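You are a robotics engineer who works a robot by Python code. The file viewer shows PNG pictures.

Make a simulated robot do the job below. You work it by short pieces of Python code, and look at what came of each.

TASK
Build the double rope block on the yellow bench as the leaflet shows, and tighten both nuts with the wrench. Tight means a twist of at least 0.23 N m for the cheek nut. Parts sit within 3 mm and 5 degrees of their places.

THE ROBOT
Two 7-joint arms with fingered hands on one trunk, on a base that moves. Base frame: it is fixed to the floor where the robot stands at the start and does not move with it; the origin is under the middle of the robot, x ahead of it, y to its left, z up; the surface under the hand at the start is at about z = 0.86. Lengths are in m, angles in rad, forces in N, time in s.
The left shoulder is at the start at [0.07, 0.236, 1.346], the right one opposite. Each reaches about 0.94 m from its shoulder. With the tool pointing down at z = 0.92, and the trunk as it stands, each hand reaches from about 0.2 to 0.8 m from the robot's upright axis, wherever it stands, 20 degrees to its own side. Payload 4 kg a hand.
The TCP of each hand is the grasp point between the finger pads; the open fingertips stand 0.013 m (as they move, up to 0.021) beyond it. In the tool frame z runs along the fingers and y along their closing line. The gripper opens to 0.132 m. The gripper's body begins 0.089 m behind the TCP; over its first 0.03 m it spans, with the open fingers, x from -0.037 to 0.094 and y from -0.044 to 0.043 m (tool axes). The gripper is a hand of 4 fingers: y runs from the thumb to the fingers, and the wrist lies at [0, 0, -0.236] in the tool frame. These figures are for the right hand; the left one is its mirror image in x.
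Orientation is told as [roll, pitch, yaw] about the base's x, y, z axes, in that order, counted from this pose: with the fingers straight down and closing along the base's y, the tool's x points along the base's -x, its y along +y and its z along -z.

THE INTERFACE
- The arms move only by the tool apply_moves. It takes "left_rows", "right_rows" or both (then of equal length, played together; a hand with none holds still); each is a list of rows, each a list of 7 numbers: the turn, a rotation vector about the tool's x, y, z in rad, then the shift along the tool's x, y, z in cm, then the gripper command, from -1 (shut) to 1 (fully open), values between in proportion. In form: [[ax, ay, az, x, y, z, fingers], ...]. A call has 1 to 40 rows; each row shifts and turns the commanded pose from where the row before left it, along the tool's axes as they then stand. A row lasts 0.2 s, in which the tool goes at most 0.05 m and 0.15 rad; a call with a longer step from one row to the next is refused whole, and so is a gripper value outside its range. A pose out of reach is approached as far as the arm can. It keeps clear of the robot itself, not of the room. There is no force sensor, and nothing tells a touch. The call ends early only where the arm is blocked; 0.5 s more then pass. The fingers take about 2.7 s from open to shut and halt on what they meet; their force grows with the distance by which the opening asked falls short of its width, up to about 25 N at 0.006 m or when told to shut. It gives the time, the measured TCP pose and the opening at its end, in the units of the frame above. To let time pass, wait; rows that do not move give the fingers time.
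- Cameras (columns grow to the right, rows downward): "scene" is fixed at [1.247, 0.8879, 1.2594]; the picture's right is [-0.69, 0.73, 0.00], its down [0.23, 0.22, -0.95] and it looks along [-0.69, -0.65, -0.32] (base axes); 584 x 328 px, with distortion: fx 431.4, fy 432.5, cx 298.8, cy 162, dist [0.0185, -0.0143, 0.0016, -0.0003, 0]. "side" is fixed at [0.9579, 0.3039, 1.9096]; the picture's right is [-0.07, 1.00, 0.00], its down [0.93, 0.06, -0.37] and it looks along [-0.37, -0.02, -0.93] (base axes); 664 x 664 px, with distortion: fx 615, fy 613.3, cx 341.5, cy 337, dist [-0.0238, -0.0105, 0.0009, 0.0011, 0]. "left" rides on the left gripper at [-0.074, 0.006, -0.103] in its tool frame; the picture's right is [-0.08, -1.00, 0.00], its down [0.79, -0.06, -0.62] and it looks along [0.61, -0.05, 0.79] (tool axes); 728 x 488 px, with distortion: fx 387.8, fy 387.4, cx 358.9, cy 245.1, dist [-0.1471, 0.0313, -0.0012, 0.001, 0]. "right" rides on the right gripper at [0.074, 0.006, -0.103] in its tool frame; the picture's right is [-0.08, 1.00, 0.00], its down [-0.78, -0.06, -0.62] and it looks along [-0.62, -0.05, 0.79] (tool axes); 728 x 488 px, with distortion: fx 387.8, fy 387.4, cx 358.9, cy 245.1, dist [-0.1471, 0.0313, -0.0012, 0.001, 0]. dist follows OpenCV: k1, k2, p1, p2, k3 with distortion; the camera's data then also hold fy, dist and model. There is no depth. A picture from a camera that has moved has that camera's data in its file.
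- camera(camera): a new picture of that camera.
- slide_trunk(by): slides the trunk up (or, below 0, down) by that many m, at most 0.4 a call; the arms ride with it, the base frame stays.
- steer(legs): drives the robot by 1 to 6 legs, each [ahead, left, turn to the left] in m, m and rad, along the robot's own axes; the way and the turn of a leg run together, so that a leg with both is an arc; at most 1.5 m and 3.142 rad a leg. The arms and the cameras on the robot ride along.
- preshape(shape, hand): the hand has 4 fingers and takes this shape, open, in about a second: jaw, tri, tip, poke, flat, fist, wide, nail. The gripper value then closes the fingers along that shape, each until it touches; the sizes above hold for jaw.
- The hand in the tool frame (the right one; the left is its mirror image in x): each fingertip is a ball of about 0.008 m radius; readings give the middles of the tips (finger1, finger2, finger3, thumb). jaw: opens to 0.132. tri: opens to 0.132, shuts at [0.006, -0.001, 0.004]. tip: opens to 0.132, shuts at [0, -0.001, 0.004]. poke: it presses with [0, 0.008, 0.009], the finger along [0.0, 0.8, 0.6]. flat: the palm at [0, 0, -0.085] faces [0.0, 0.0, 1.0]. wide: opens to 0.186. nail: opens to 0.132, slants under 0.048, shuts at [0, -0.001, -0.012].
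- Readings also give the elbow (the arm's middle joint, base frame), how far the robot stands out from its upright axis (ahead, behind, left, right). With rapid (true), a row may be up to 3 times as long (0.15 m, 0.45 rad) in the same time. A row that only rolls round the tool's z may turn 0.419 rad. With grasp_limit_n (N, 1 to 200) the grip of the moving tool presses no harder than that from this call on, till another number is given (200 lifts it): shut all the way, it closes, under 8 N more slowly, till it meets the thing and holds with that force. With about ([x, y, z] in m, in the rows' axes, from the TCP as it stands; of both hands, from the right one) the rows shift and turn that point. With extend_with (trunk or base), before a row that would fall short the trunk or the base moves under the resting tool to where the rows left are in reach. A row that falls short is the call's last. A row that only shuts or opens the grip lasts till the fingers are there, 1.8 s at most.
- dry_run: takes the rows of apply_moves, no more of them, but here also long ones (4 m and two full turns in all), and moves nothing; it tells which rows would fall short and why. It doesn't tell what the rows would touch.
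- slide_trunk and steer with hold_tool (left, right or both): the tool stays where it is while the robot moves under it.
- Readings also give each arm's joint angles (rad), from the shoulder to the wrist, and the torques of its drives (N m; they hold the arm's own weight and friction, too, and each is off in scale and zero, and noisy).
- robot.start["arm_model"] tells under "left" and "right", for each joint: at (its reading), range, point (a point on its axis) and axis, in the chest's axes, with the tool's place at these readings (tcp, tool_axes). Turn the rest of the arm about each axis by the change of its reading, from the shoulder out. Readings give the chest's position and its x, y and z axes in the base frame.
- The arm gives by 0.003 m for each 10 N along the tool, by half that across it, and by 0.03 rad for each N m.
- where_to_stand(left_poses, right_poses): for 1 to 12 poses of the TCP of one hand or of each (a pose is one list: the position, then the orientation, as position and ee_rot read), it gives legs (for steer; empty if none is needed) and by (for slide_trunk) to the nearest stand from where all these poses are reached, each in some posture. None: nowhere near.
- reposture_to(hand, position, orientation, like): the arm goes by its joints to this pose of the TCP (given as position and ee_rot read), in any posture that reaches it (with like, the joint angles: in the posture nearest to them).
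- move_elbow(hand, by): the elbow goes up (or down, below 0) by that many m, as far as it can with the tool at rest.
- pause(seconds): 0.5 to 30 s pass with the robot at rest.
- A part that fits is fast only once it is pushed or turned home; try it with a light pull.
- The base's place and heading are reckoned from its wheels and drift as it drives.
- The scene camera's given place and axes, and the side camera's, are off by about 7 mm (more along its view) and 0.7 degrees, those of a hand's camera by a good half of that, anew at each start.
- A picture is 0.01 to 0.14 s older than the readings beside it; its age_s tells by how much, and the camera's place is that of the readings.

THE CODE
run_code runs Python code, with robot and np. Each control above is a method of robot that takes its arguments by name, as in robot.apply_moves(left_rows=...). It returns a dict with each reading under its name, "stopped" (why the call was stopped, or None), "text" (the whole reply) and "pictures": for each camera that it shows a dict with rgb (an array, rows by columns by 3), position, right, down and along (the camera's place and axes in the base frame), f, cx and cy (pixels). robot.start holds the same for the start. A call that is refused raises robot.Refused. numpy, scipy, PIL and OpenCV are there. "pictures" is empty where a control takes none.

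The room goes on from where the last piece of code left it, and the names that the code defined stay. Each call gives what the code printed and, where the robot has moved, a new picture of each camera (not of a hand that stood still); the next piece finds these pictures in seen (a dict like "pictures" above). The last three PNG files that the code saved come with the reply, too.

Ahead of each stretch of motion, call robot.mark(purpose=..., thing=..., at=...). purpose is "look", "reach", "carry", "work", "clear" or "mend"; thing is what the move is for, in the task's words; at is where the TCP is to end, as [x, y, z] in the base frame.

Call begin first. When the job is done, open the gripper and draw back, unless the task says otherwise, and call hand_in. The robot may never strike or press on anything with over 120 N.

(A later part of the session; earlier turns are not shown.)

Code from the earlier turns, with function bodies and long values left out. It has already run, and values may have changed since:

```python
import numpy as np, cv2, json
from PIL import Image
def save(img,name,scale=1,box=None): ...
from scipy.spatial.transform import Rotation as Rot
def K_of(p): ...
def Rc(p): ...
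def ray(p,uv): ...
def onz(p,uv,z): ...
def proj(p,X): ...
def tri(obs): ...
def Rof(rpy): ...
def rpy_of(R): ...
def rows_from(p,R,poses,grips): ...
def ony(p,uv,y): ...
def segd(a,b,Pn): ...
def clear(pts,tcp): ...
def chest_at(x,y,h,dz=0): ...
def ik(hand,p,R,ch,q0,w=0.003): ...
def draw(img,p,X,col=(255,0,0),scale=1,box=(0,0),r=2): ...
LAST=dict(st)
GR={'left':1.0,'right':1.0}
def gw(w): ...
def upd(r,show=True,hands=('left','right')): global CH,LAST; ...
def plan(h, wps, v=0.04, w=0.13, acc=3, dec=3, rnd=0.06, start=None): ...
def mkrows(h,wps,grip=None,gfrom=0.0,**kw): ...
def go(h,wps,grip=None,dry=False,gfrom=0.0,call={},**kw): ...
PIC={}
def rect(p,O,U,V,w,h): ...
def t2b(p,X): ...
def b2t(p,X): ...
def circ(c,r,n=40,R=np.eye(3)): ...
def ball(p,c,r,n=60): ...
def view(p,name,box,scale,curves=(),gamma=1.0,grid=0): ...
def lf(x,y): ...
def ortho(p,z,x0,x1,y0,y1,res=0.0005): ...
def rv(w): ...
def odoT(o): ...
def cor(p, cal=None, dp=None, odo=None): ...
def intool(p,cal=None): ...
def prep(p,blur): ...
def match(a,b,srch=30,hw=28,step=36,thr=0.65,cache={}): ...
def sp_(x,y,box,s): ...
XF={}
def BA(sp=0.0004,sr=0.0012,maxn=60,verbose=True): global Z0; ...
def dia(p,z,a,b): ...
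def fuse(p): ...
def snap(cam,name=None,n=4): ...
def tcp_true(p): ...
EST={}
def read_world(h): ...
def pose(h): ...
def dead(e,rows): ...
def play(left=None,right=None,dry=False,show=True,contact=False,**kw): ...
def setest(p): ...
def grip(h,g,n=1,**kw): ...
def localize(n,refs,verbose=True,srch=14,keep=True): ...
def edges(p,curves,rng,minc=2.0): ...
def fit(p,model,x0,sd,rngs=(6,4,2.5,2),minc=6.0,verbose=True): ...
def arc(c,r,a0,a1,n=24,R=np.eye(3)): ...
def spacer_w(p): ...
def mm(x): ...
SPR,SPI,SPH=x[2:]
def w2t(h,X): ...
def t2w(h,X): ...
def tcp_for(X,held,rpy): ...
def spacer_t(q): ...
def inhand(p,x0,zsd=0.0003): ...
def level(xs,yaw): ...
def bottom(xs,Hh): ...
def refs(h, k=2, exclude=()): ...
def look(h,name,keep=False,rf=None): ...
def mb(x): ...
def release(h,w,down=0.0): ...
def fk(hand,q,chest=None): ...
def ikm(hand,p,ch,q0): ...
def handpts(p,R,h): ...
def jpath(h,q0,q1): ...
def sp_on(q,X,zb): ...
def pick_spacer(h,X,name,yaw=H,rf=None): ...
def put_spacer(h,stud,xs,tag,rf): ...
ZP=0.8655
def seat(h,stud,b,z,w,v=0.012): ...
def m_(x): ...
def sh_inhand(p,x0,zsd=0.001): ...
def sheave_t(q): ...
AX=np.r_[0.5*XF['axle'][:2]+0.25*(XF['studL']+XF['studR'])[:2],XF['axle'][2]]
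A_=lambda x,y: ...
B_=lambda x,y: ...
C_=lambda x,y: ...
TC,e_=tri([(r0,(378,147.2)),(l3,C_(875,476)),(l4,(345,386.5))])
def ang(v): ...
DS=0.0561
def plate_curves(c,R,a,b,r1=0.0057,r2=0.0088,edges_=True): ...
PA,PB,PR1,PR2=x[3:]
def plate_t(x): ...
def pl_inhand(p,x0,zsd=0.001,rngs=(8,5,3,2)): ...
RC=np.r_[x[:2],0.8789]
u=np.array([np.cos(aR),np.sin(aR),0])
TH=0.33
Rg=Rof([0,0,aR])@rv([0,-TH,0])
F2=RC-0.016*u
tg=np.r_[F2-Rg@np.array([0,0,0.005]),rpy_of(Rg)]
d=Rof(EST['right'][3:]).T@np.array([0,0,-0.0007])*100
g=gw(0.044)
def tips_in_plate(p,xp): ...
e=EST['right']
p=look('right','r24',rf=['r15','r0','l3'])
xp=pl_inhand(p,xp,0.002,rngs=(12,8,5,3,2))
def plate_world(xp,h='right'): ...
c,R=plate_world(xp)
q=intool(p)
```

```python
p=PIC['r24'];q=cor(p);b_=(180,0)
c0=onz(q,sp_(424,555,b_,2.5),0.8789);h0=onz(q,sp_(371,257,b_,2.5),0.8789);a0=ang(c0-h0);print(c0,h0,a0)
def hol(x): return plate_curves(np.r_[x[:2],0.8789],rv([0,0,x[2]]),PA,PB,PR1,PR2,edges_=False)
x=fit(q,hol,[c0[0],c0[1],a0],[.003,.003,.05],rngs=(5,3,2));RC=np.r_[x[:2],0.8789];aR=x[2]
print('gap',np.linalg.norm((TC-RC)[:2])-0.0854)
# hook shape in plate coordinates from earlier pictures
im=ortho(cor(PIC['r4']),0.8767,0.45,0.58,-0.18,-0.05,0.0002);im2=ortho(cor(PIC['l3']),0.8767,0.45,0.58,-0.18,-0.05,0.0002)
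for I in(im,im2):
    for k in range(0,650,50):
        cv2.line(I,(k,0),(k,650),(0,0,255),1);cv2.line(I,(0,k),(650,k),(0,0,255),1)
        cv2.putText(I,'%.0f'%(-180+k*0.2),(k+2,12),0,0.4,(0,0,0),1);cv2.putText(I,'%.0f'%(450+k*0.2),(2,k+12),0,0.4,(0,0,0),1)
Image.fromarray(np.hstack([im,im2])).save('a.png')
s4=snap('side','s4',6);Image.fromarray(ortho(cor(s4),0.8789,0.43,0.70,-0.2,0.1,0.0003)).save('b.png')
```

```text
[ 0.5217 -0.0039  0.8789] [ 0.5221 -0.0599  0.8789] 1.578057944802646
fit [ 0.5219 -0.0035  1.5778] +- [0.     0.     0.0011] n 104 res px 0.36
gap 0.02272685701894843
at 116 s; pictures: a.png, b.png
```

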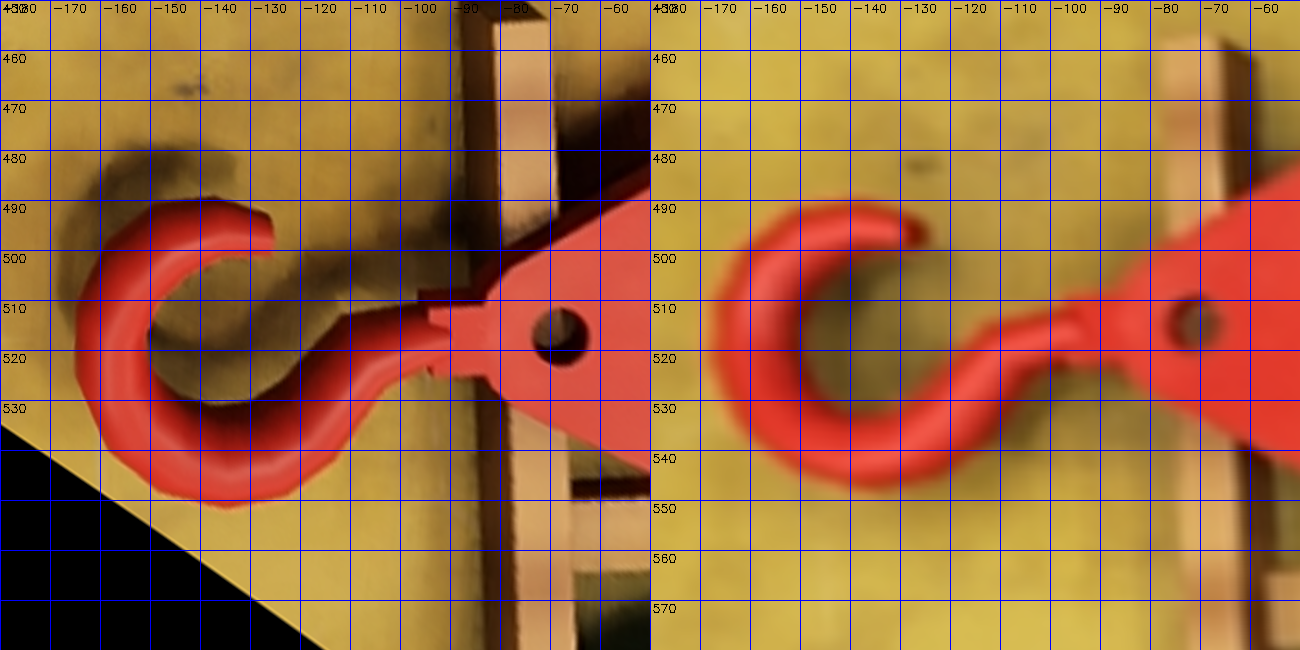

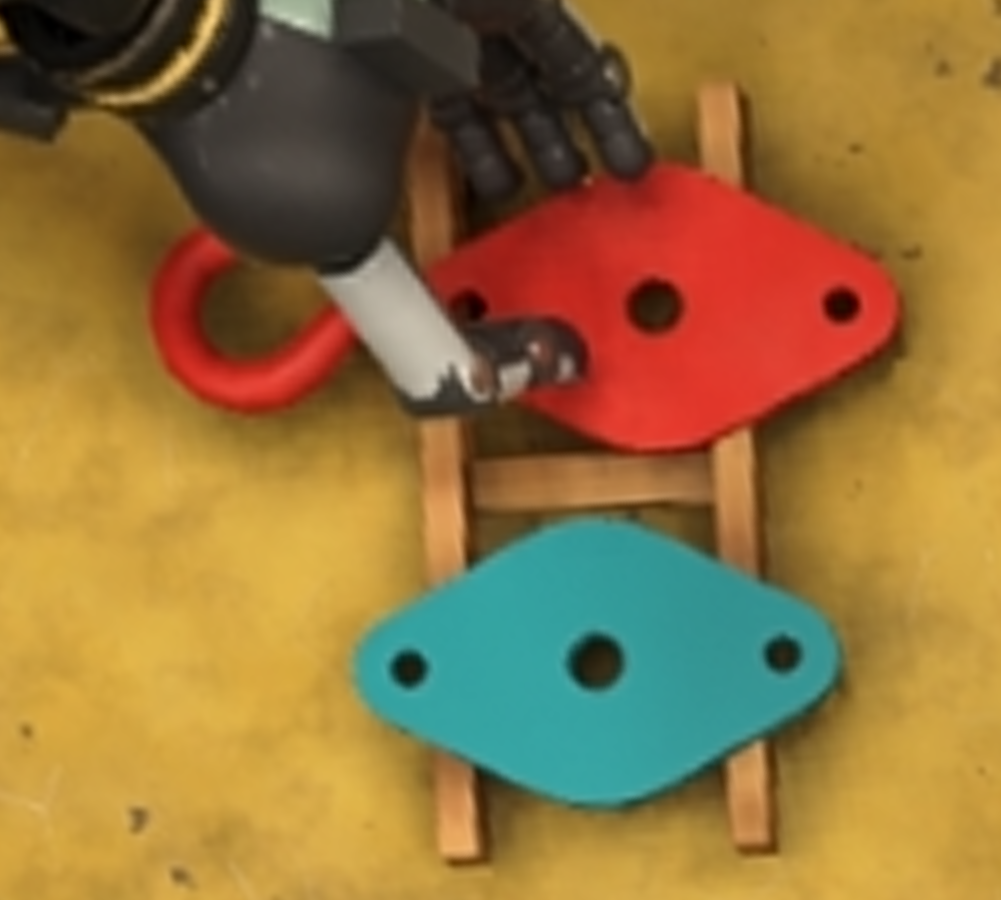

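```python
u=np.array([np.cos(aR),np.sin(aR),0]);nrm=np.array([-u[1],u[0],0])  # nrm: tool +y
Rg=Rof([0,0,aR])@rv([0,-0.3,0])
HK=RC-0.127*u-0.0007*nrm;HK[2]=0.8767-0.0015
tR=np.r_[HK-Rg@np.array([0,0,0.0043]),rpy_of(Rg)]
tL=np.r_[RC[0]-0.0003,RC[1],0.8767-0.001+0.0043,0,0,aR];print(tR,tL)
robot.mark(purpose='mend',thing='hook plate',at=[float(v) for v in tL[:3]])
upd(robot.preshape(shape='tip',hand='left'),show=False);GR['left']=1.0
e=EST['right']
rr=mkrows('right',[e+[0,-0.01,0.03,0,0,0],tR+[0,0,0.04,0,0,0]],rnd=0.02,v=0.025)
rl=mkrows('left',[[0.64,0.0,0.985,0,0,aR],tL+[0,0,0.09,0,0,0],tL+[0,0,0.035,0,0,0]],grip=gw(0.09),rnd=0.06)
r=play(left=rl,right=rr,dry=True)
if 'every row is in reach' in r['text']:
    play(left=rl,right=rr)
    upd(robot.preshape(shape='tip',hand='right'),show=False);GR['right']=1.0
    pl=look('left','l17',rf=['l4','l3','r0','l6']);pr=look('right','r25',rf=['r4','r1','r0','l3'])
    q=cor(pl);view(q,'a.png',(180,0,560,400),2,plate_curves(RC,rv([0,0,aR]),PA,PB,PR1,PR2),gamma=0.8,grid=20)
    q=cor(pr);view(q,'b.png',(180,60,560,360),3,[circ(HK+[0,0,0.0015]+0.003*u,0.028),circ(RC-DS*u,PR1)],gamma=0.8,grid=20)
```

```text
[ 0.5235 -0.1317  0.8793  0.     -0.3     1.5778] [ 0.5216 -0.0035  0.88    0.      0.      1.5778]
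17 every row is in reach
left fingertips at the last pose, as now bent (base frame): [[0.421, 0.017, 0.921], [0.448, -0.005, 0.907], [0.423, -0.029, 0.921], [0.594, -0.005, 0.909]]
right fingertips at the last pose, as now bent (base frame): [[0.493, -0.153, 0.907], [0.493, -0.131, 0.914], [0.494, -0.109, 0.921], [0.554, -0.131, 0.916]]
left [0.5206, -0.0035, 0.913] [0.006, -0.001, 1.577] gap 0.0899 q [1.597, 0.281, -1.991, 1.744, -1.157, -0.044, 0.218] clr 0.084
right [0.5231, -0.1332, 0.9189] [0.0, -0.309, 1.577] gap 0.044 q [1.66, 0.449, -2.121, 1.641, -0.82, 0.243, -0.695] clr 0.251
t 121.7 chest z 1.3477
 read-plan [-0.2  1.2 -2.   6.  -1.   1.8]
 read-plan [ 0.7 -0.2 -0.4 -0.  -9.   1.8]
l17 l4 16 [-1.2 -0.6]
l17 l3 106 [-0.8 -0.4]
l17 r0 72 [-1.  -0.5]
l17 l6 49 [-0.7 -0.2]
l17 dp [-0.5 -0.8 -0.7 -1.   0.5 -0.2] +- [0.1 0.1 0.1 0.3 0.2 0.2] res 0.65 TCP [ 0.522  -0.004   0.9124  0.0049  0.0001  1.5802]
r25 r4 117 [-1.1 -2.7]
r25 r1 85 [-1.1 -2.7]
r25 r0 170 [-0.4 -2.8]
r25 l3 178 [-0.2 -1.9]
r25 dp [ 0.4  0.6 -0.5 -2.2 -0.   0.3] +- [0.1 0.  0.  0.1 0.1 0.1] res 0.64 TCP [ 0.5251 -0.1317  0.9189 -0.0011 -0.3064  1.5792]
at 123 s; pictures: scene, right, left, side, a.png, b.png
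```

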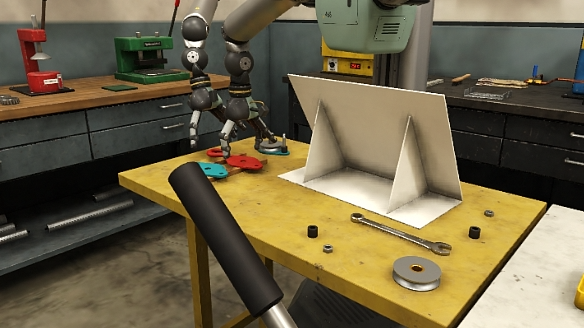

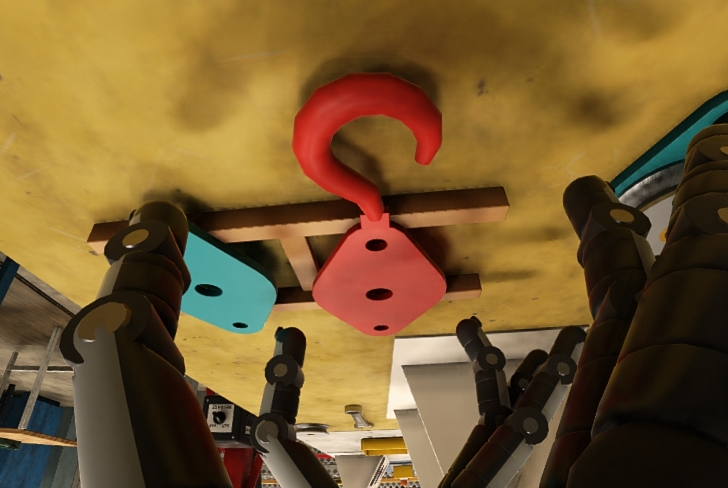

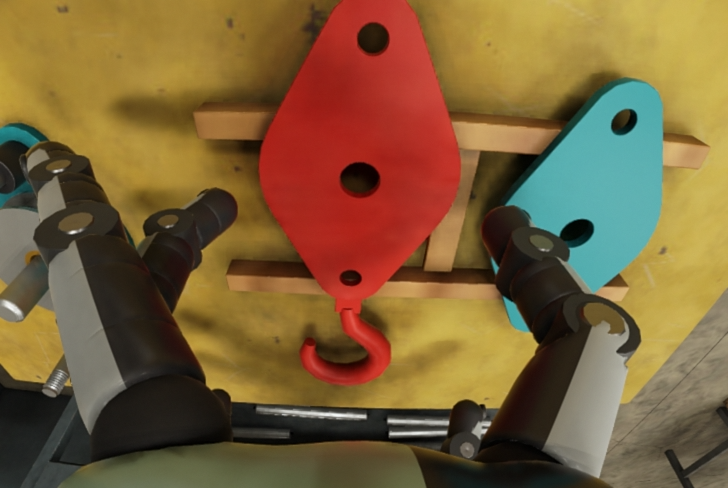

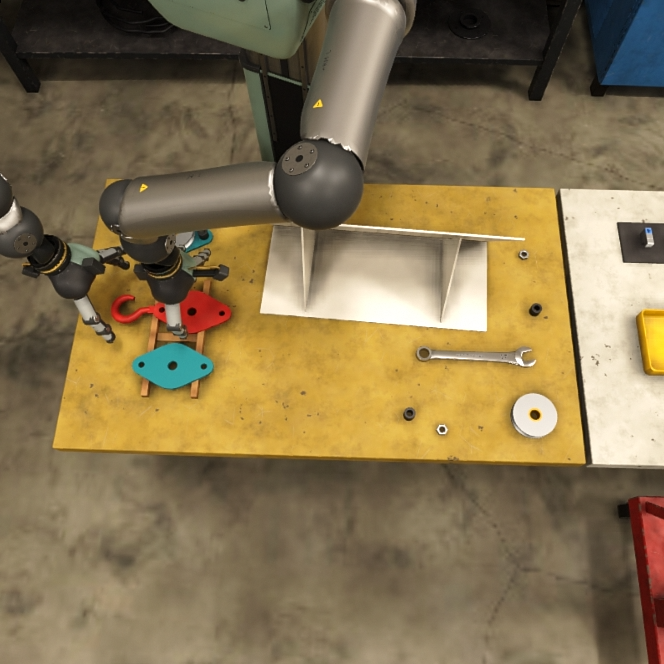

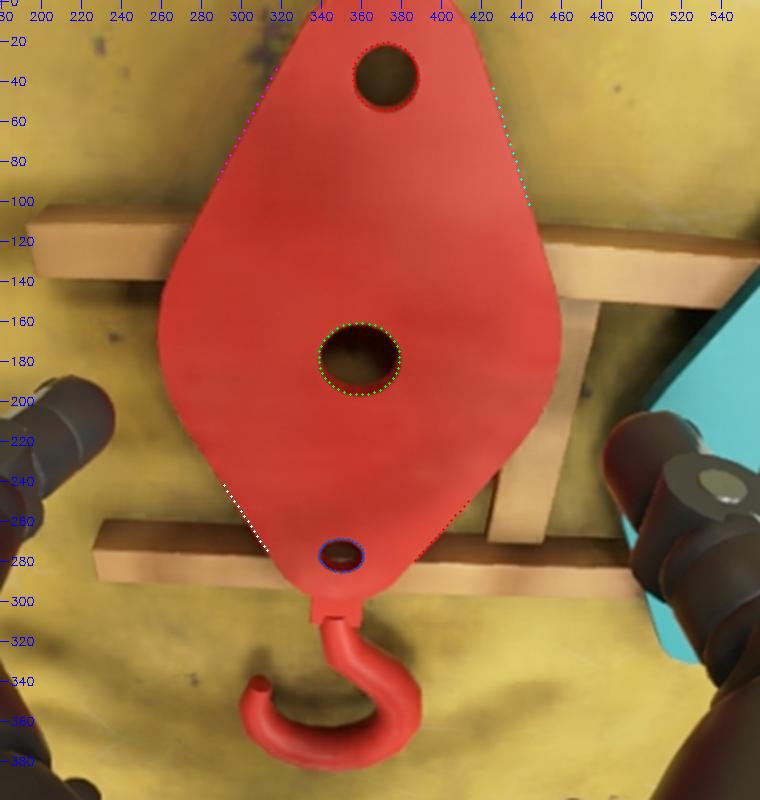

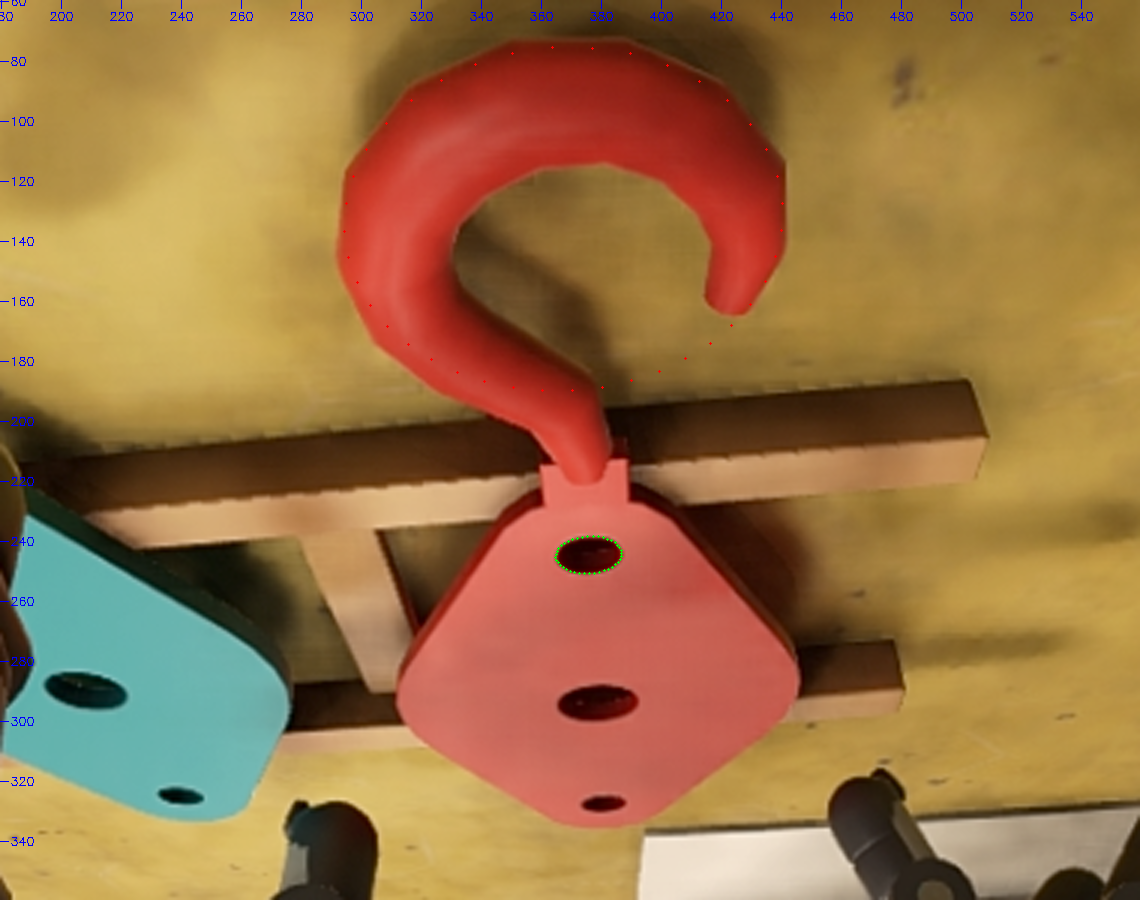

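```python
HK=RC-0.125*u-0.0008*nrm;HK[2]=0.8767-0.0015
tR=np.r_[HK-Rg@np.array([0,0,0.0043]),rpy_of(Rg)]
rr=mkrows('right',[tR],grip=gw(0.068),v=0.007,acc=1,dec=2);rl=mkrows('left',[tL],v=0.006,acc=1,dec=2)
play(left=rl,right=rr)
pl=look('left','l18',rf=['l3','r0','l6']);pr=look('right','r26',rf=['r4','r0','r15'])
print([t2w('left',T).round(4) for T in pl['tips'][[1,3]]],[t2w('right',T).round(4) for T in pr['tips'][[1,3]]])
```

```text
left [0.5207, -0.0051, 0.879] [-0.007, 0.0, 1.578] gap 0.0899 q [1.538, 0.26, -2.023, 1.695, -1.117, -0.098, 0.19] clr 0.079
right [0.5224, -0.1311, 0.8798] [0.003, -0.294, 1.575] gap 0.0686 q [1.585, 0.412, -2.14, 1.576, -0.787, 0.208, -0.723] clr 0.259
t 124.7 chest z 1.3477
 read-plan [-0.1 -0.4 -1.  -7.   0.   2.8]
 read-plan [-0.  -0.1  0.5  3.   6.  -0.2]
l18 l3 52 [-1.6  0.1]
l18 r0 44 [-1.7 -0.1]
l18 l6 15 [-1.   0.5]
l18 dp [-0.5 -0.8 -0.8 -0.3  0.1 -0.4] +- [0.1 0.1 0.1 0.4 0.2 0.3] res 0.49 TCP [ 0.5215 -0.0042  0.8798 -0.0069 -0.0004  1.5797]
r26 r4 32 [0.1 0.3]
r26 r0 111 [0.2 0.1]
r26 r15 109 [0.1 0. ]
r26 dp [ 0.2  0.1 -0.1  0.2 -0.8  0.4] +- [0.1 0.1 0.1 0.1 0.1 0.2] res 1.26 TCP [ 0.5236 -0.1294  0.8794  0.0021 -0.2954  1.5782]
[array([ 0.4683, -0.0043,  0.8744]), array([ 0.5764, -0.0043,  0.876 ])] [array([ 0.4822, -0.1285,  0.8746]), array([ 0.5683, -0.1276,  0.8757])]
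at 125 s; pictures: scene, right, left, side
```

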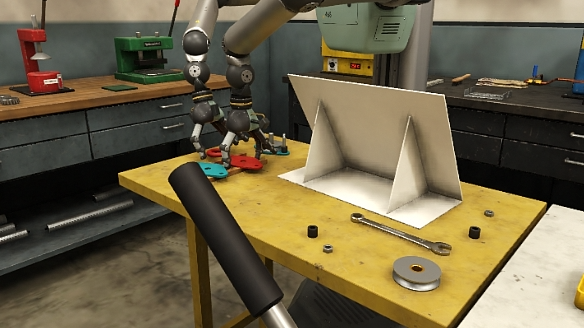

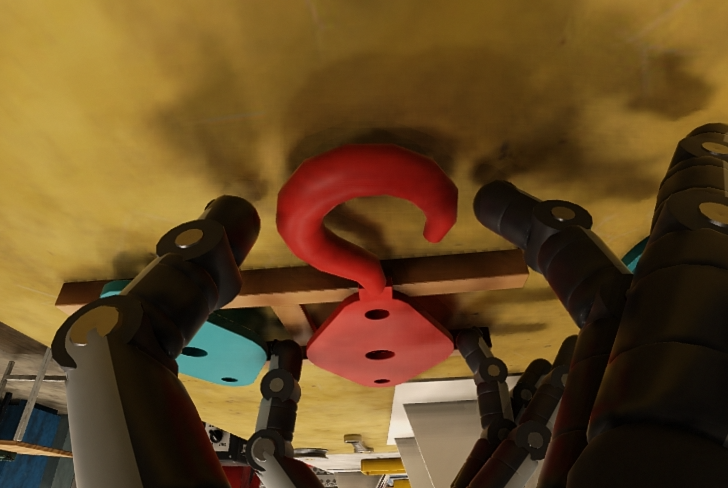

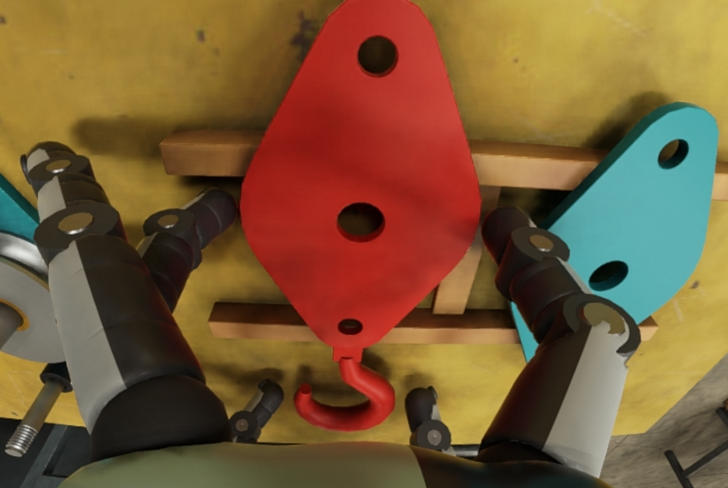

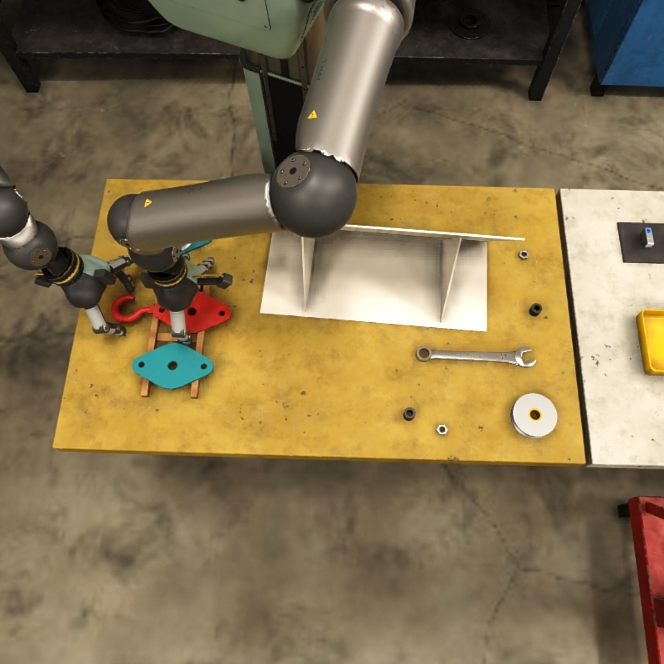

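```python
z_=[[0.]*6+[-1.]]
play(left=z_,right=z_,grasp_limit_n=14);upd(robot.pause(seconds=0.6))
def pl_left(p,x0,zsd=0.001,rngs=(8,5,3,2)): return pl_inhand(p,x0,zsd,rngs)
pl=look('left','l19',rf=['l3','r0','l6'])
xp=pl_left(pl,np.r_[w2t('left',RC),0,0,0]);print(tips_in_plate(pl,xp)[[1,3]]);c,R=plate_world(xp,'left');print(c,rpy_of(R))
def both(wps,c0,dry=False,call={},**kw):
    # wps: waypoints [dx,dy,dz,rx,ry,rz] of a rigid motion about c0
    _,out=plan('left',wps,start=np.zeros(6),**kw);rows={}
    for h in('left','right'):
        e=EST[h];p,R=e[:3],Rof(e[3:]);ps=[(c0+o[:3]+rv(o[3:])@(p-c0),rv(o[3:])@R) for o in out]
        rows[h]=rows_from(p,R,ps,[GR[h]]*len(ps))
    return play(**rows,dry=dry,**call)
robot.mark(purpose='carry',thing='hook plate',at=[0.3565,-0.066,0.89])
both([[0,0,0.016,0,0,0]],c,v=0.005,acc=1,dec=1)
pl=look('left','l20',rf=['l3','r0','l6']);xp=pl_left(pl,xp,0.002,(12,8,5,3,2));print(tips_in_plate(pl,xp)[[1,3]]);c,R=plate_world(xp,'left');print(c,rpy_of(R))
q=intool(pl);view(q,'a.png',(180,0,560,440),2,plate_t(xp),gamma=0.7,grid=20)
```

```text
left [0.5206, -0.0052, 0.8791] [-0.007, -0.001, 1.576] gap 0.0784 q [1.539, 0.26, -2.023, 1.695, -1.117, -0.096, 0.19] clr 0.08
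right [0.5222, -0.1312, 0.8796] [0.003, -0.294, 1.577] gap 0.0528 q [1.585, 0.412, -2.142, 1.576, -0.787, 0.206, -0.724] clr 0.259
t 126.2 chest z 1.3477
 read-plan [-0.1  0.3 -0.7 -0.1 -0.6 -1. ]
 read-plan [-0.3 -0.5  0.2  0.9  1.4  1.4]
left [0.5207, -0.0052, 0.8791] [-0.007, -0.001, 1.576] gap 0.0785 q [1.539, 0.26, -2.023, 1.695, -1.117, -0.096, 0.19] clr 0.08
right [0.5223, -0.1312, 0.8796] [0.003, -0.294, 1.577] gap 0.0528 q [1.585, 0.412, -2.142, 1.576, -0.787, 0.206, -0.724] clr 0.259
t 126.8 chest z 1.3477
l19 l3 58 [-1.5  0.1]
l19 r0 51 [-1.5 -0. ]
l19 l6 25 [-0.9  0.2]
l19 dp [-0.6 -0.7 -0.8 -0.9 -0.2  0. ] +- [0.1 0.1 0.1 0.3 0.2 0.2] res 0.48 TCP [ 0.5215 -0.0043  0.8799 -0.0073 -0.0003  1.5786]
fit [-0.0007 -0.0012  0.0006 -0.0068 -0.0048  0.01  ] +- [0.0001 0.     0.0001 0.0052 0.0021 0.0012] n 158 res px 0.36
[[  1.3  48.1   5.2]
 [  0.2 -49.6   2.4]]
[ 0.5227 -0.0036  0.8793] [-0.0005 -0.0052  1.5686]
left [0.521, -0.0044, 0.8974] [-0.005, 0.0, 1.575] gap 0.0799 q [1.566, 0.274, -2.004, 1.728, -1.143, -0.082, 0.209] clr 0.08
right [0.5209, -0.1291, 0.8954] [0.002, -0.296, 1.579] gap 0.0528 q [1.613, 0.428, -2.128, 1.609, -0.808, 0.211, -0.71] clr 0.253
t 128.3 chest z 1.3462
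 read-plan [ 0.3  1.1  1.5  2.3  0.3 -0.9]
 read-plan [-1.5  1.8 -0.1 -0.4 -1.2  2.8]
l20 l3 72 [-0.5 -0.5]
l20 r0 62 [-0.5 -0.5]
l20 l6 37 [-0.5 -0.4]
l20 dp [-0.5 -0.5 -0.4 -1.4 -0.1  0.4] +- [0.1 0.1 0.1 0.3 0.2 0.2] res 0.48 TCP [ 0.5211 -0.0035  0.8963 -0.0057  0.0003  1.5788]
fit [-0.0006 -0.0011  0.0008 -0.0171 -0.0149  0.0105] +- [0.0001 0.     0.0001 0.0049 0.0018 0.001 ] n 160 res px 0.38
[[  1.3  48.    5.5]
 [  0.2 -49.    1.7]]
[ 0.5221 -0.0028  0.8955] [ 0.0115 -0.0146  1.5682]
at 128 s; pictures: scene, right, left, side, a.png
```

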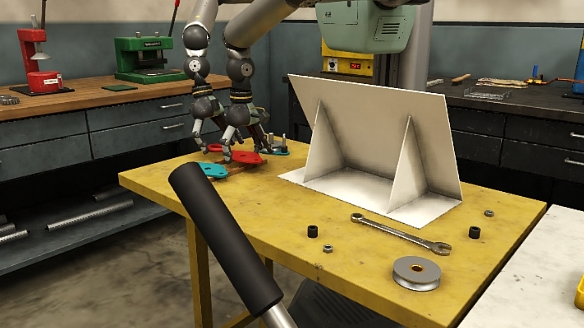

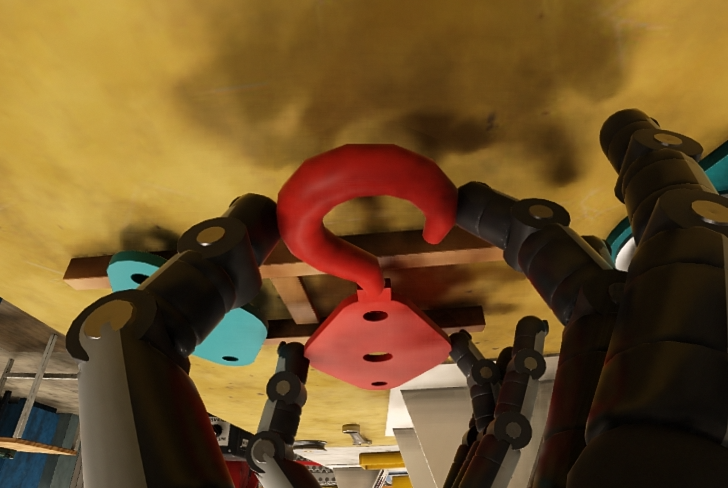

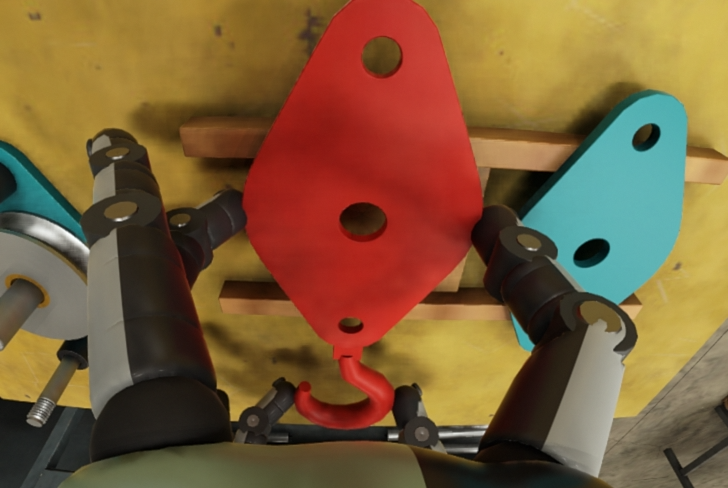

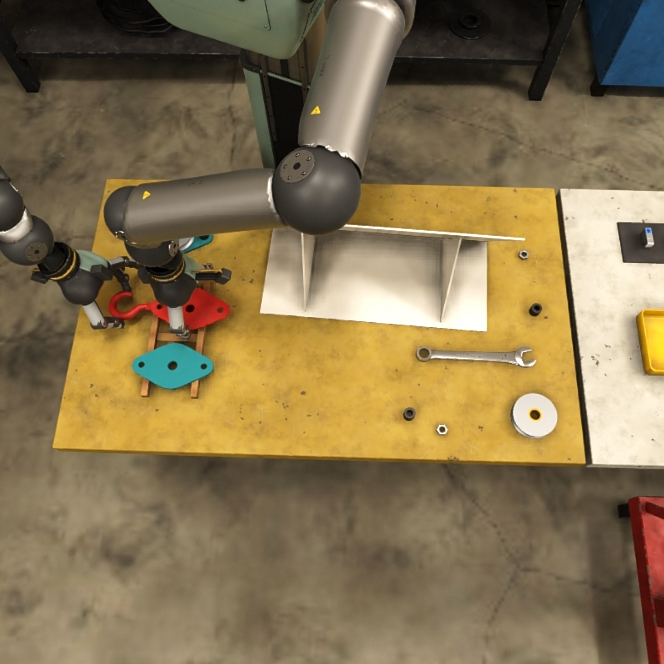

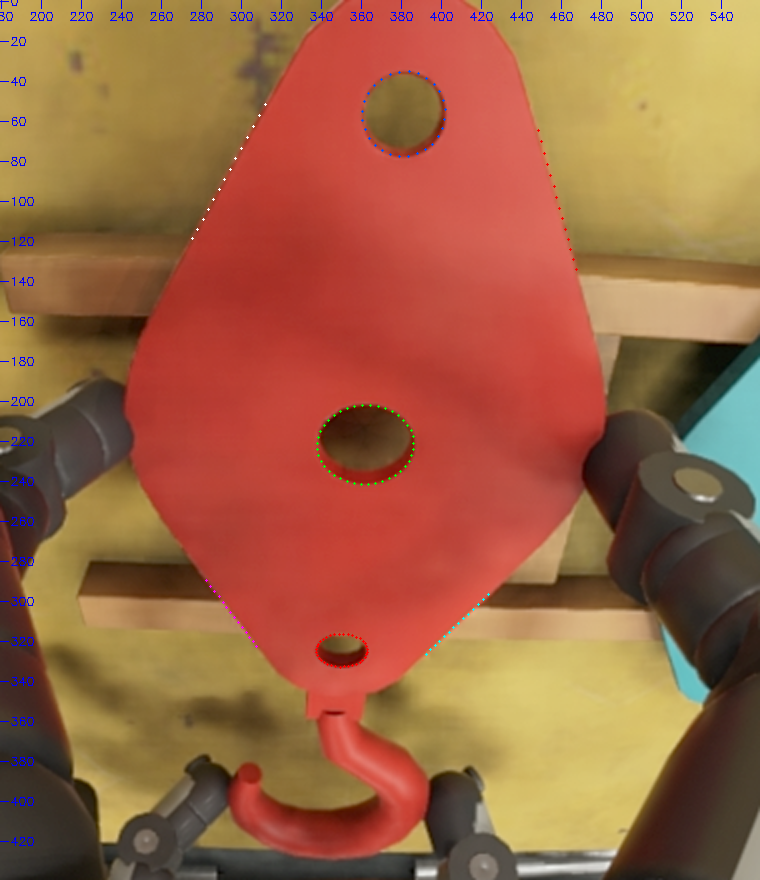

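```python
print(pl['tips'],LAST['right_fingertips'])
def delta(c,R,ct,at):
    Rt=Rof([0,0,at]);return np.r_[ct-c,Rot.from_matrix(Rt@R.T).as_rotvec()]
SC=np.r_[0.5*(XF['studL']+XF['studR'])];aS=ang(XF['studL']-XF['studR'])
d=delta(c,R,SC+[0,0,0.0044+0.012],aS);print(d)
wp=[[0,0,0.957-c[2],0,0,0],np.r_[d[0]*0.35,d[1],0.957-c[2],d[3:]*0.6],np.r_[d[:2],0.957-c[2],d[3:]],d]
r=both(wp,c,v=0.018,rnd=0.03,dry=True)
if 'every row is in reach' in r['text']:
    both(wp,c,v=0.018,rnd=0.03)
    pl=look('left','l21',rf=['l6','r1','r4']);xp=pl_left(pl,xp,0.001);print(tips_in_plate(pl,xp)[[1,3]]);c,R=plate_world(xp,'left');print(c,rpy_of(R),(delta(c,R,SC,aS)*1000).round(1))
    pr=look('right','r27',rf=['r4','r1','l6'])
    view(cor(pl),'a.png',(280,0,460,400),2.5,[circ(XF['studL'],0.0042),circ(AX,0.0065),circ(XF['studR'],0.0042)],gamma=0.7,grid=20)
    view(cor(pr),'b.png',(280,200,480,420),4,[circ(XF['studL'],0.0042),circ(AX,0.0065),circ(XF['studR'],0.0042),circ(np.r_[XF['studR'][:2],ZP+SPH],SPR)],gamma=0.7,grid=20)
```

```text
[[-0.0237  0.0836  0.0024]
 [ 0.0001  0.047   0.0055]
 [ 0.0229  0.0822  0.0025]
 [ 0.     -0.05    0.0034]] [[0.0232, 0.0779, 0.0034], [0.0001, 0.0337, 0.0054], [-0.0235, 0.0781, 0.0028], [0.0001, -0.0365, 0.004]]
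[-0.1658 -0.0635  0.0464 -0.0144 -0.0118  0.0424]
17 every row is in reach
left fingertips at the last pose, as now bent (base frame): [[0.269, -0.048, 0.939], [0.307, -0.069, 0.937], [0.273, -0.094, 0.939], [0.404, -0.065, 0.94]]
right fingertips at the last pose, as now bent (base frame): [[0.284, -0.218, 0.933], [0.327, -0.193, 0.938], [0.282, -0.174, 0.945], [0.398, -0.19, 0.94]]
left [0.3554, -0.0664, 0.9423] [-0.017, 0.009, 1.615] gap 0.0798 q [1.625, -0.052, -1.911, 1.958, -1.239, -0.098, 0.799] clr 0.145
right [0.3602, -0.1939, 0.9429] [-0.01, -0.282, 1.619] gap 0.0527 q [1.749, 0.902, -2.169, 2.185, -0.915, 0.017, -0.757] clr 0.272
t 132.9 chest z 1.346
 read-plan [ 1.1  1.4 -0.4  0.  -6.  -3.5]
 read-plan [-1.  -0.8 -0.8 -0.5 -1.5 -4.1]
l21 l6 85 [-0.7 -0.6]
l21 r1 15 [-0.6 -1. ]
l21 r4 14 [-1.  -1.1]
l21 dp [-0.3 -0.9  0.6  0.4  2.   0.8] +- [0.1 0.1 0.1 0.6 0.3 0.2] res 0.38 TCP [ 0.3551 -0.0672  0.9434 -0.0141  0.0079  1.6182]
fit [-0.0006 -0.0009  0.0011 -0.01   -0.0111  0.0095] +- [0.0001 0.     0.0001 0.0045 0.0019 0.0011] n 146 res px 0.3
[[  1.2  47.9   4.8]
 [  0.2 -49.1   1.8]]
[ 0.356  -0.0666  0.9423] [-0.0042 -0.0033  1.6088] [  0.3   0.2 -16.8  -3.5   4.    2. ]
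r27 r4 142 [-0.   0.4]
r27 r1 189 [0.1 0.8]
r27 l6 63 [0.  0.3]
r27 dp [ 0.2  0.5 -0.5  1.   0.5 -0.1] +- [0.  0.  0.  0.1 0.1 0.1] res 1.01 TCP [ 0.3617 -0.1926  0.9424 -0.0097 -0.2828  1.6233]
at 133 s; pictures: scene, right, left, side, a.png, b.png
```

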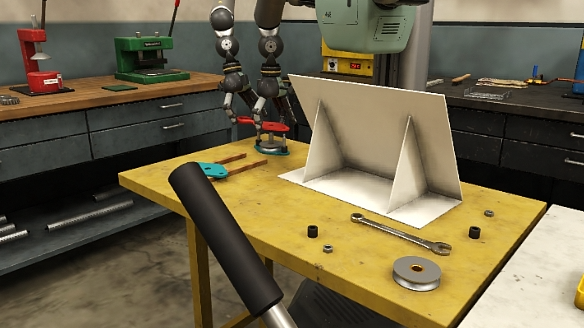

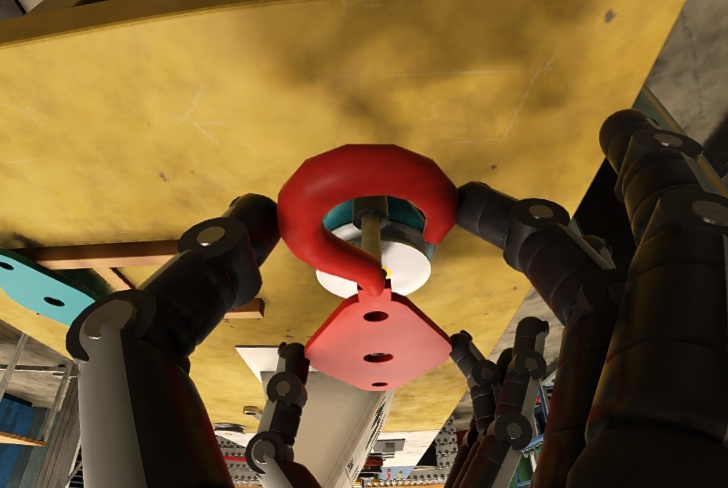

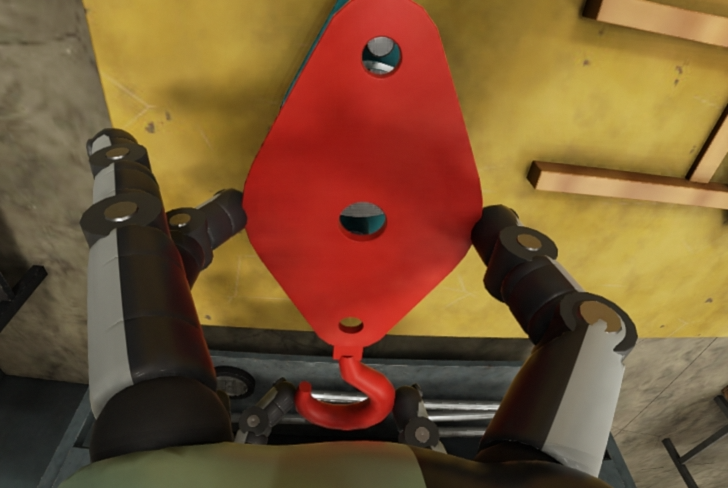

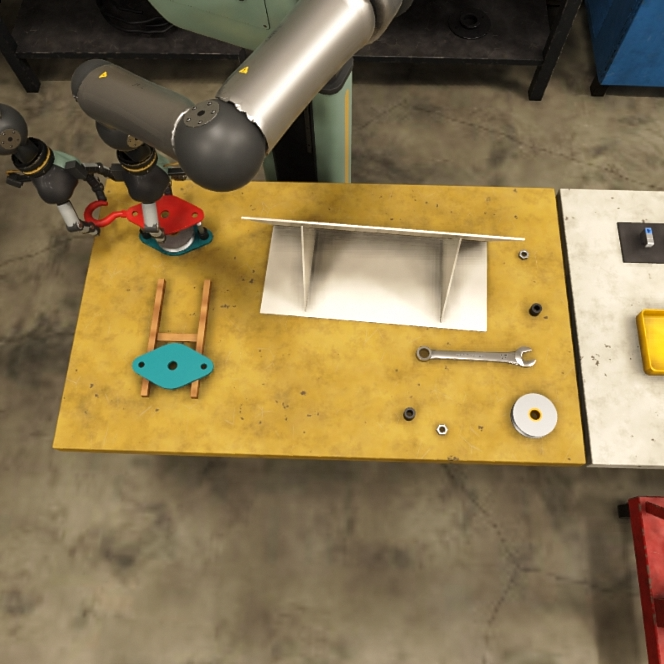

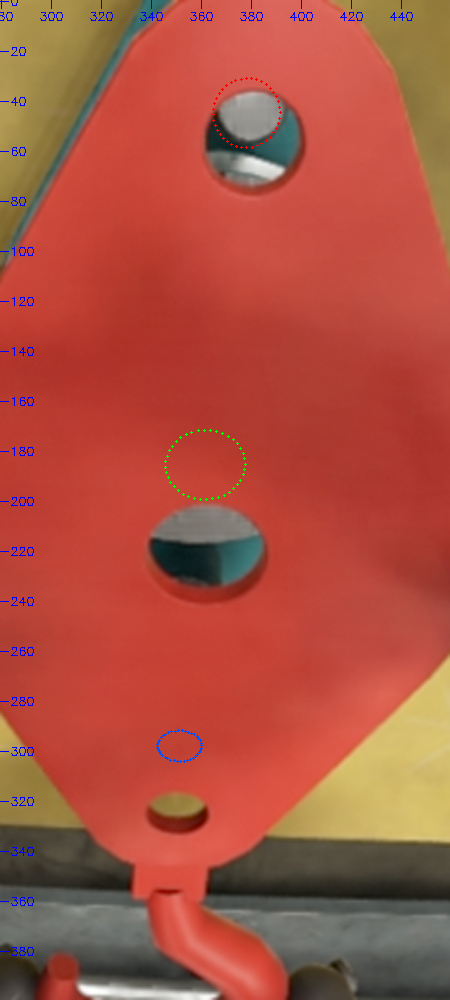

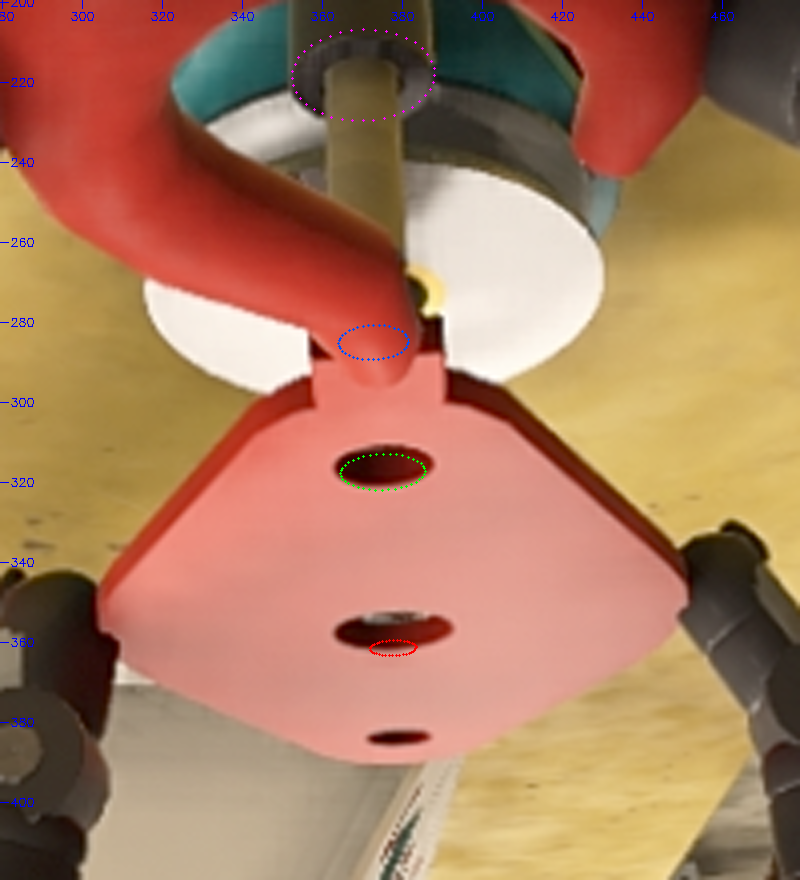

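```python
def stud_fit(p,X,a0=None,a1=None,r=0.0039):
    q=cor(p)
    def m(x):
        c=np.r_[x[:2],X[2]];return[circ(c,x[2],30) if a0 is None else arc(c,x[2],a0,a1,24)]
    return fit(q,m,[X[0],X[1],r],[.001,.001,.0002],rngs=(4,3,2))
sl=stud_fit(PIC['l21'],XF['studL'],-np.pi+0.2,-0.2);off=np.r_[sl[:2]-XF['studL'][:2],0];print(off)
d=delta(c,R,SC+0.7*off+[0,0,0.0044+0.0025],aS);d[3:]*=0.5
both([d],c,v=0.005,acc=1,dec=1)
pl=look('left','l22',rf=['l6','r1','r4']);xp=pl_left(pl,xp,0.001);c,R=plate_world(xp,'left');print(c,rpy_of(R),(delta(c,R,SC,aS)*1000).round(1))
sl=stud_fit(pl,XF['studL']+off,-np.pi+0.2,-0.2);print(sl[:2]-XF['studL'][:2])
view(cor(pl),'a.png',(340,20,420,100),10,[circ(np.r_[sl[:2],XF['studL'][2]],sl[2]),circ(c-DS*R[:,0],PR1,30,R)],gamma=0.7,grid=20)
```

```text
fit [ 0.3545 -0.0095  0.004 ] +- [0.0001 0.0001 0.0001] n 27 res px 0.04
[0.0004 0.0008 0.    ]
left [0.3557, -0.0668, 0.9333] [-0.015, 0.017, 1.617] gap 0.0798 q [1.604, -0.045, -1.93, 1.953, -1.22, -0.127, 0.784] clr 0.137
right [0.3609, -0.1905, 0.9311] [-0.01, -0.282, 1.619] gap 0.0527 q [1.723, 0.892, -2.175, 2.169, -0.899, 0.002, -0.768] clr 0.269
t 133.9 chest z 1.346
 read-plan [ 1.   0.4 -0.2 -3.   7.5  0.4]
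 read-plan [-0.3  2.1 -1.6 -2.5 -0.8 -2. ]
l22 l6 85 [-1.8  1.1]
l22 r1 14 [-0.6 -0. ]
l22 r4 14 [-0.4  0.5]
l22 dp [ 0.  -0.1 -1.1 -0.4  1.2  0.3] +- [0.1 0.1 0.1 0.6 0.3 0.3] res 0.52 TCP [ 0.3561 -0.0659  0.9323 -0.0127  0.0165  1.6181]
fit [-0.0007 -0.001   0.001  -0.0083 -0.0172  0.0086] +- [0.0001 0.     0.0001 0.0041 0.0018 0.0009] n 157 res px 0.3
[ 0.357  -0.0652  0.9313] [-0.0045 -0.0007  1.6096] [-0.7 -1.2 -5.8 -0.9  4.4  1.1]
fit [ 0.3544 -0.0094  0.0041] +- [0.     0.0001 0.0001] n 24 res px 0.11
[0.0003 0.0009]
at 134 s; pictures: scene, right, left, side, a.png
```

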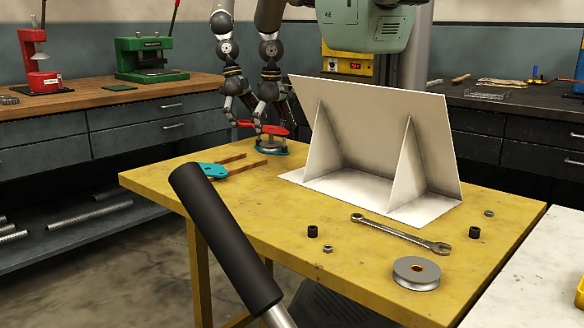

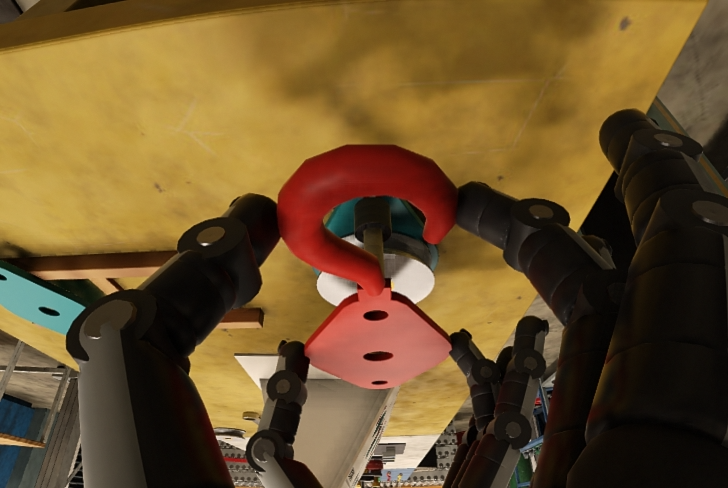

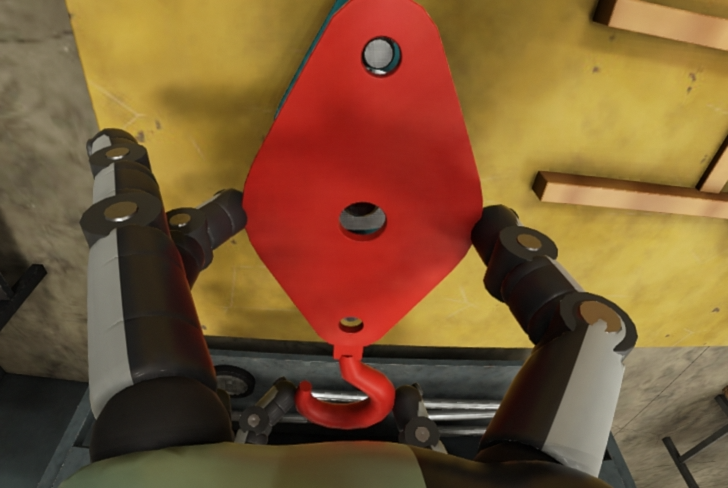

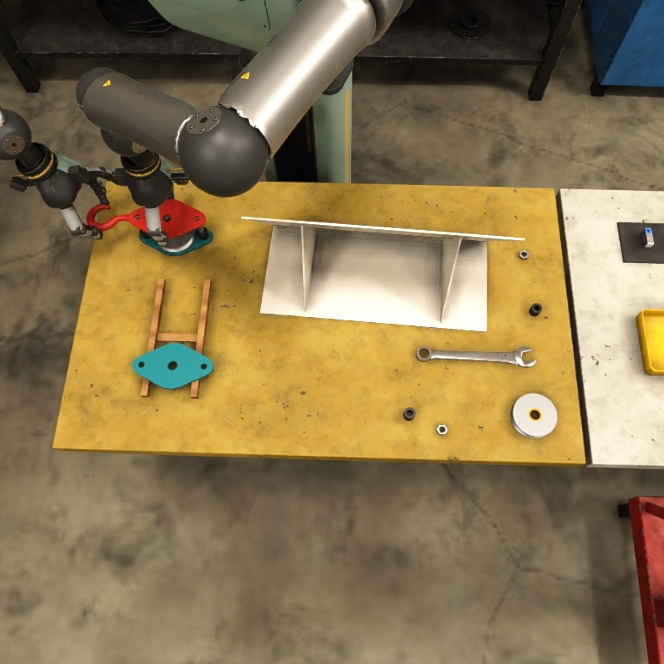

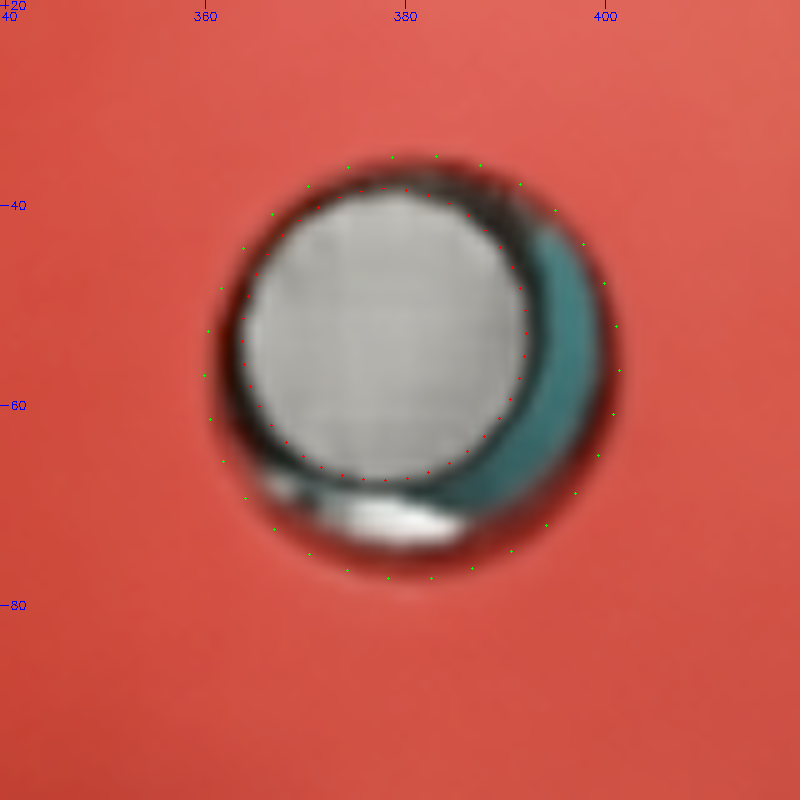

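```python
off=np.array([0.0003,0.0008,0])
for k in('studL','studR','axle'): XF[k+'0']=XF[k].copy()
STL=XF['studL']+off;STR=XF['studR']+off;AX=AX+off;SC=0.5*(STL+STR)
d=delta(c,R,SC,aS)
both([np.r_[0.6*d[:2],-0.0185,0,0,0]],c,v=0.003,acc=1,dec=0)
pl=look('left','l23',rf=['l6','r1','r4']);xp2=pl_left(pl,xp,0.001);c,R=plate_world(xp2,'left');print(c,rpy_of(R),(delta(c,R,SC,aS)*1000).round(1),((xp2-xp)*1000).round(1))
```

```text
left [0.3555, -0.0672, 0.9144] [-0.014, 0.016, 1.619] gap 0.0798 q [1.574, -0.056, -1.965, 1.922, -1.196, -0.155, 0.764] clr 0.124
right [0.3617, -0.192, 0.9157] [-0.009, -0.282, 1.62] gap 0.0527 q [1.681, 0.88, -2.183, 2.136, -0.873, -0.021, -0.798] clr 0.271
t 135.7 chest z 1.346
 read-plan [ 0.6 -0.3  0.6 -1.3 -0.5  3.5]
 read-plan [ 0.9 -0.   2.1 -0.5 -0.5 -0.2]
l23 l6 72 [-1.5  0.6]
l23 r1 11 [-1.1  0.3]
l23 r4 14 [-1.   0.5]
l23 dp [-0.4  0.4 -0.3 -0.7  1.8 -0.7] +- [0.1 0.1 0.1 0.7 0.3 0.3] res 0.49 TCP [ 0.3558 -0.0665  0.9143 -0.0121  0.0165  1.6197]
fit [-0.0006 -0.0006  0.0002  0.0238 -0.0323  0.0136] +- [0.0001 0.0001 0.0001 0.0065 0.0032 0.0015] n 117 res px 0.41
[ 0.3564 -0.0658  0.9141] [-0.036  -0.0161  1.6068] [  0.3   0.3  11.3 -17.5  35.4   4.2] [  0.1   0.3  -0.7  32.1 -15.1   5. ]
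at 136 s; pictures: scene, right, left, side
```

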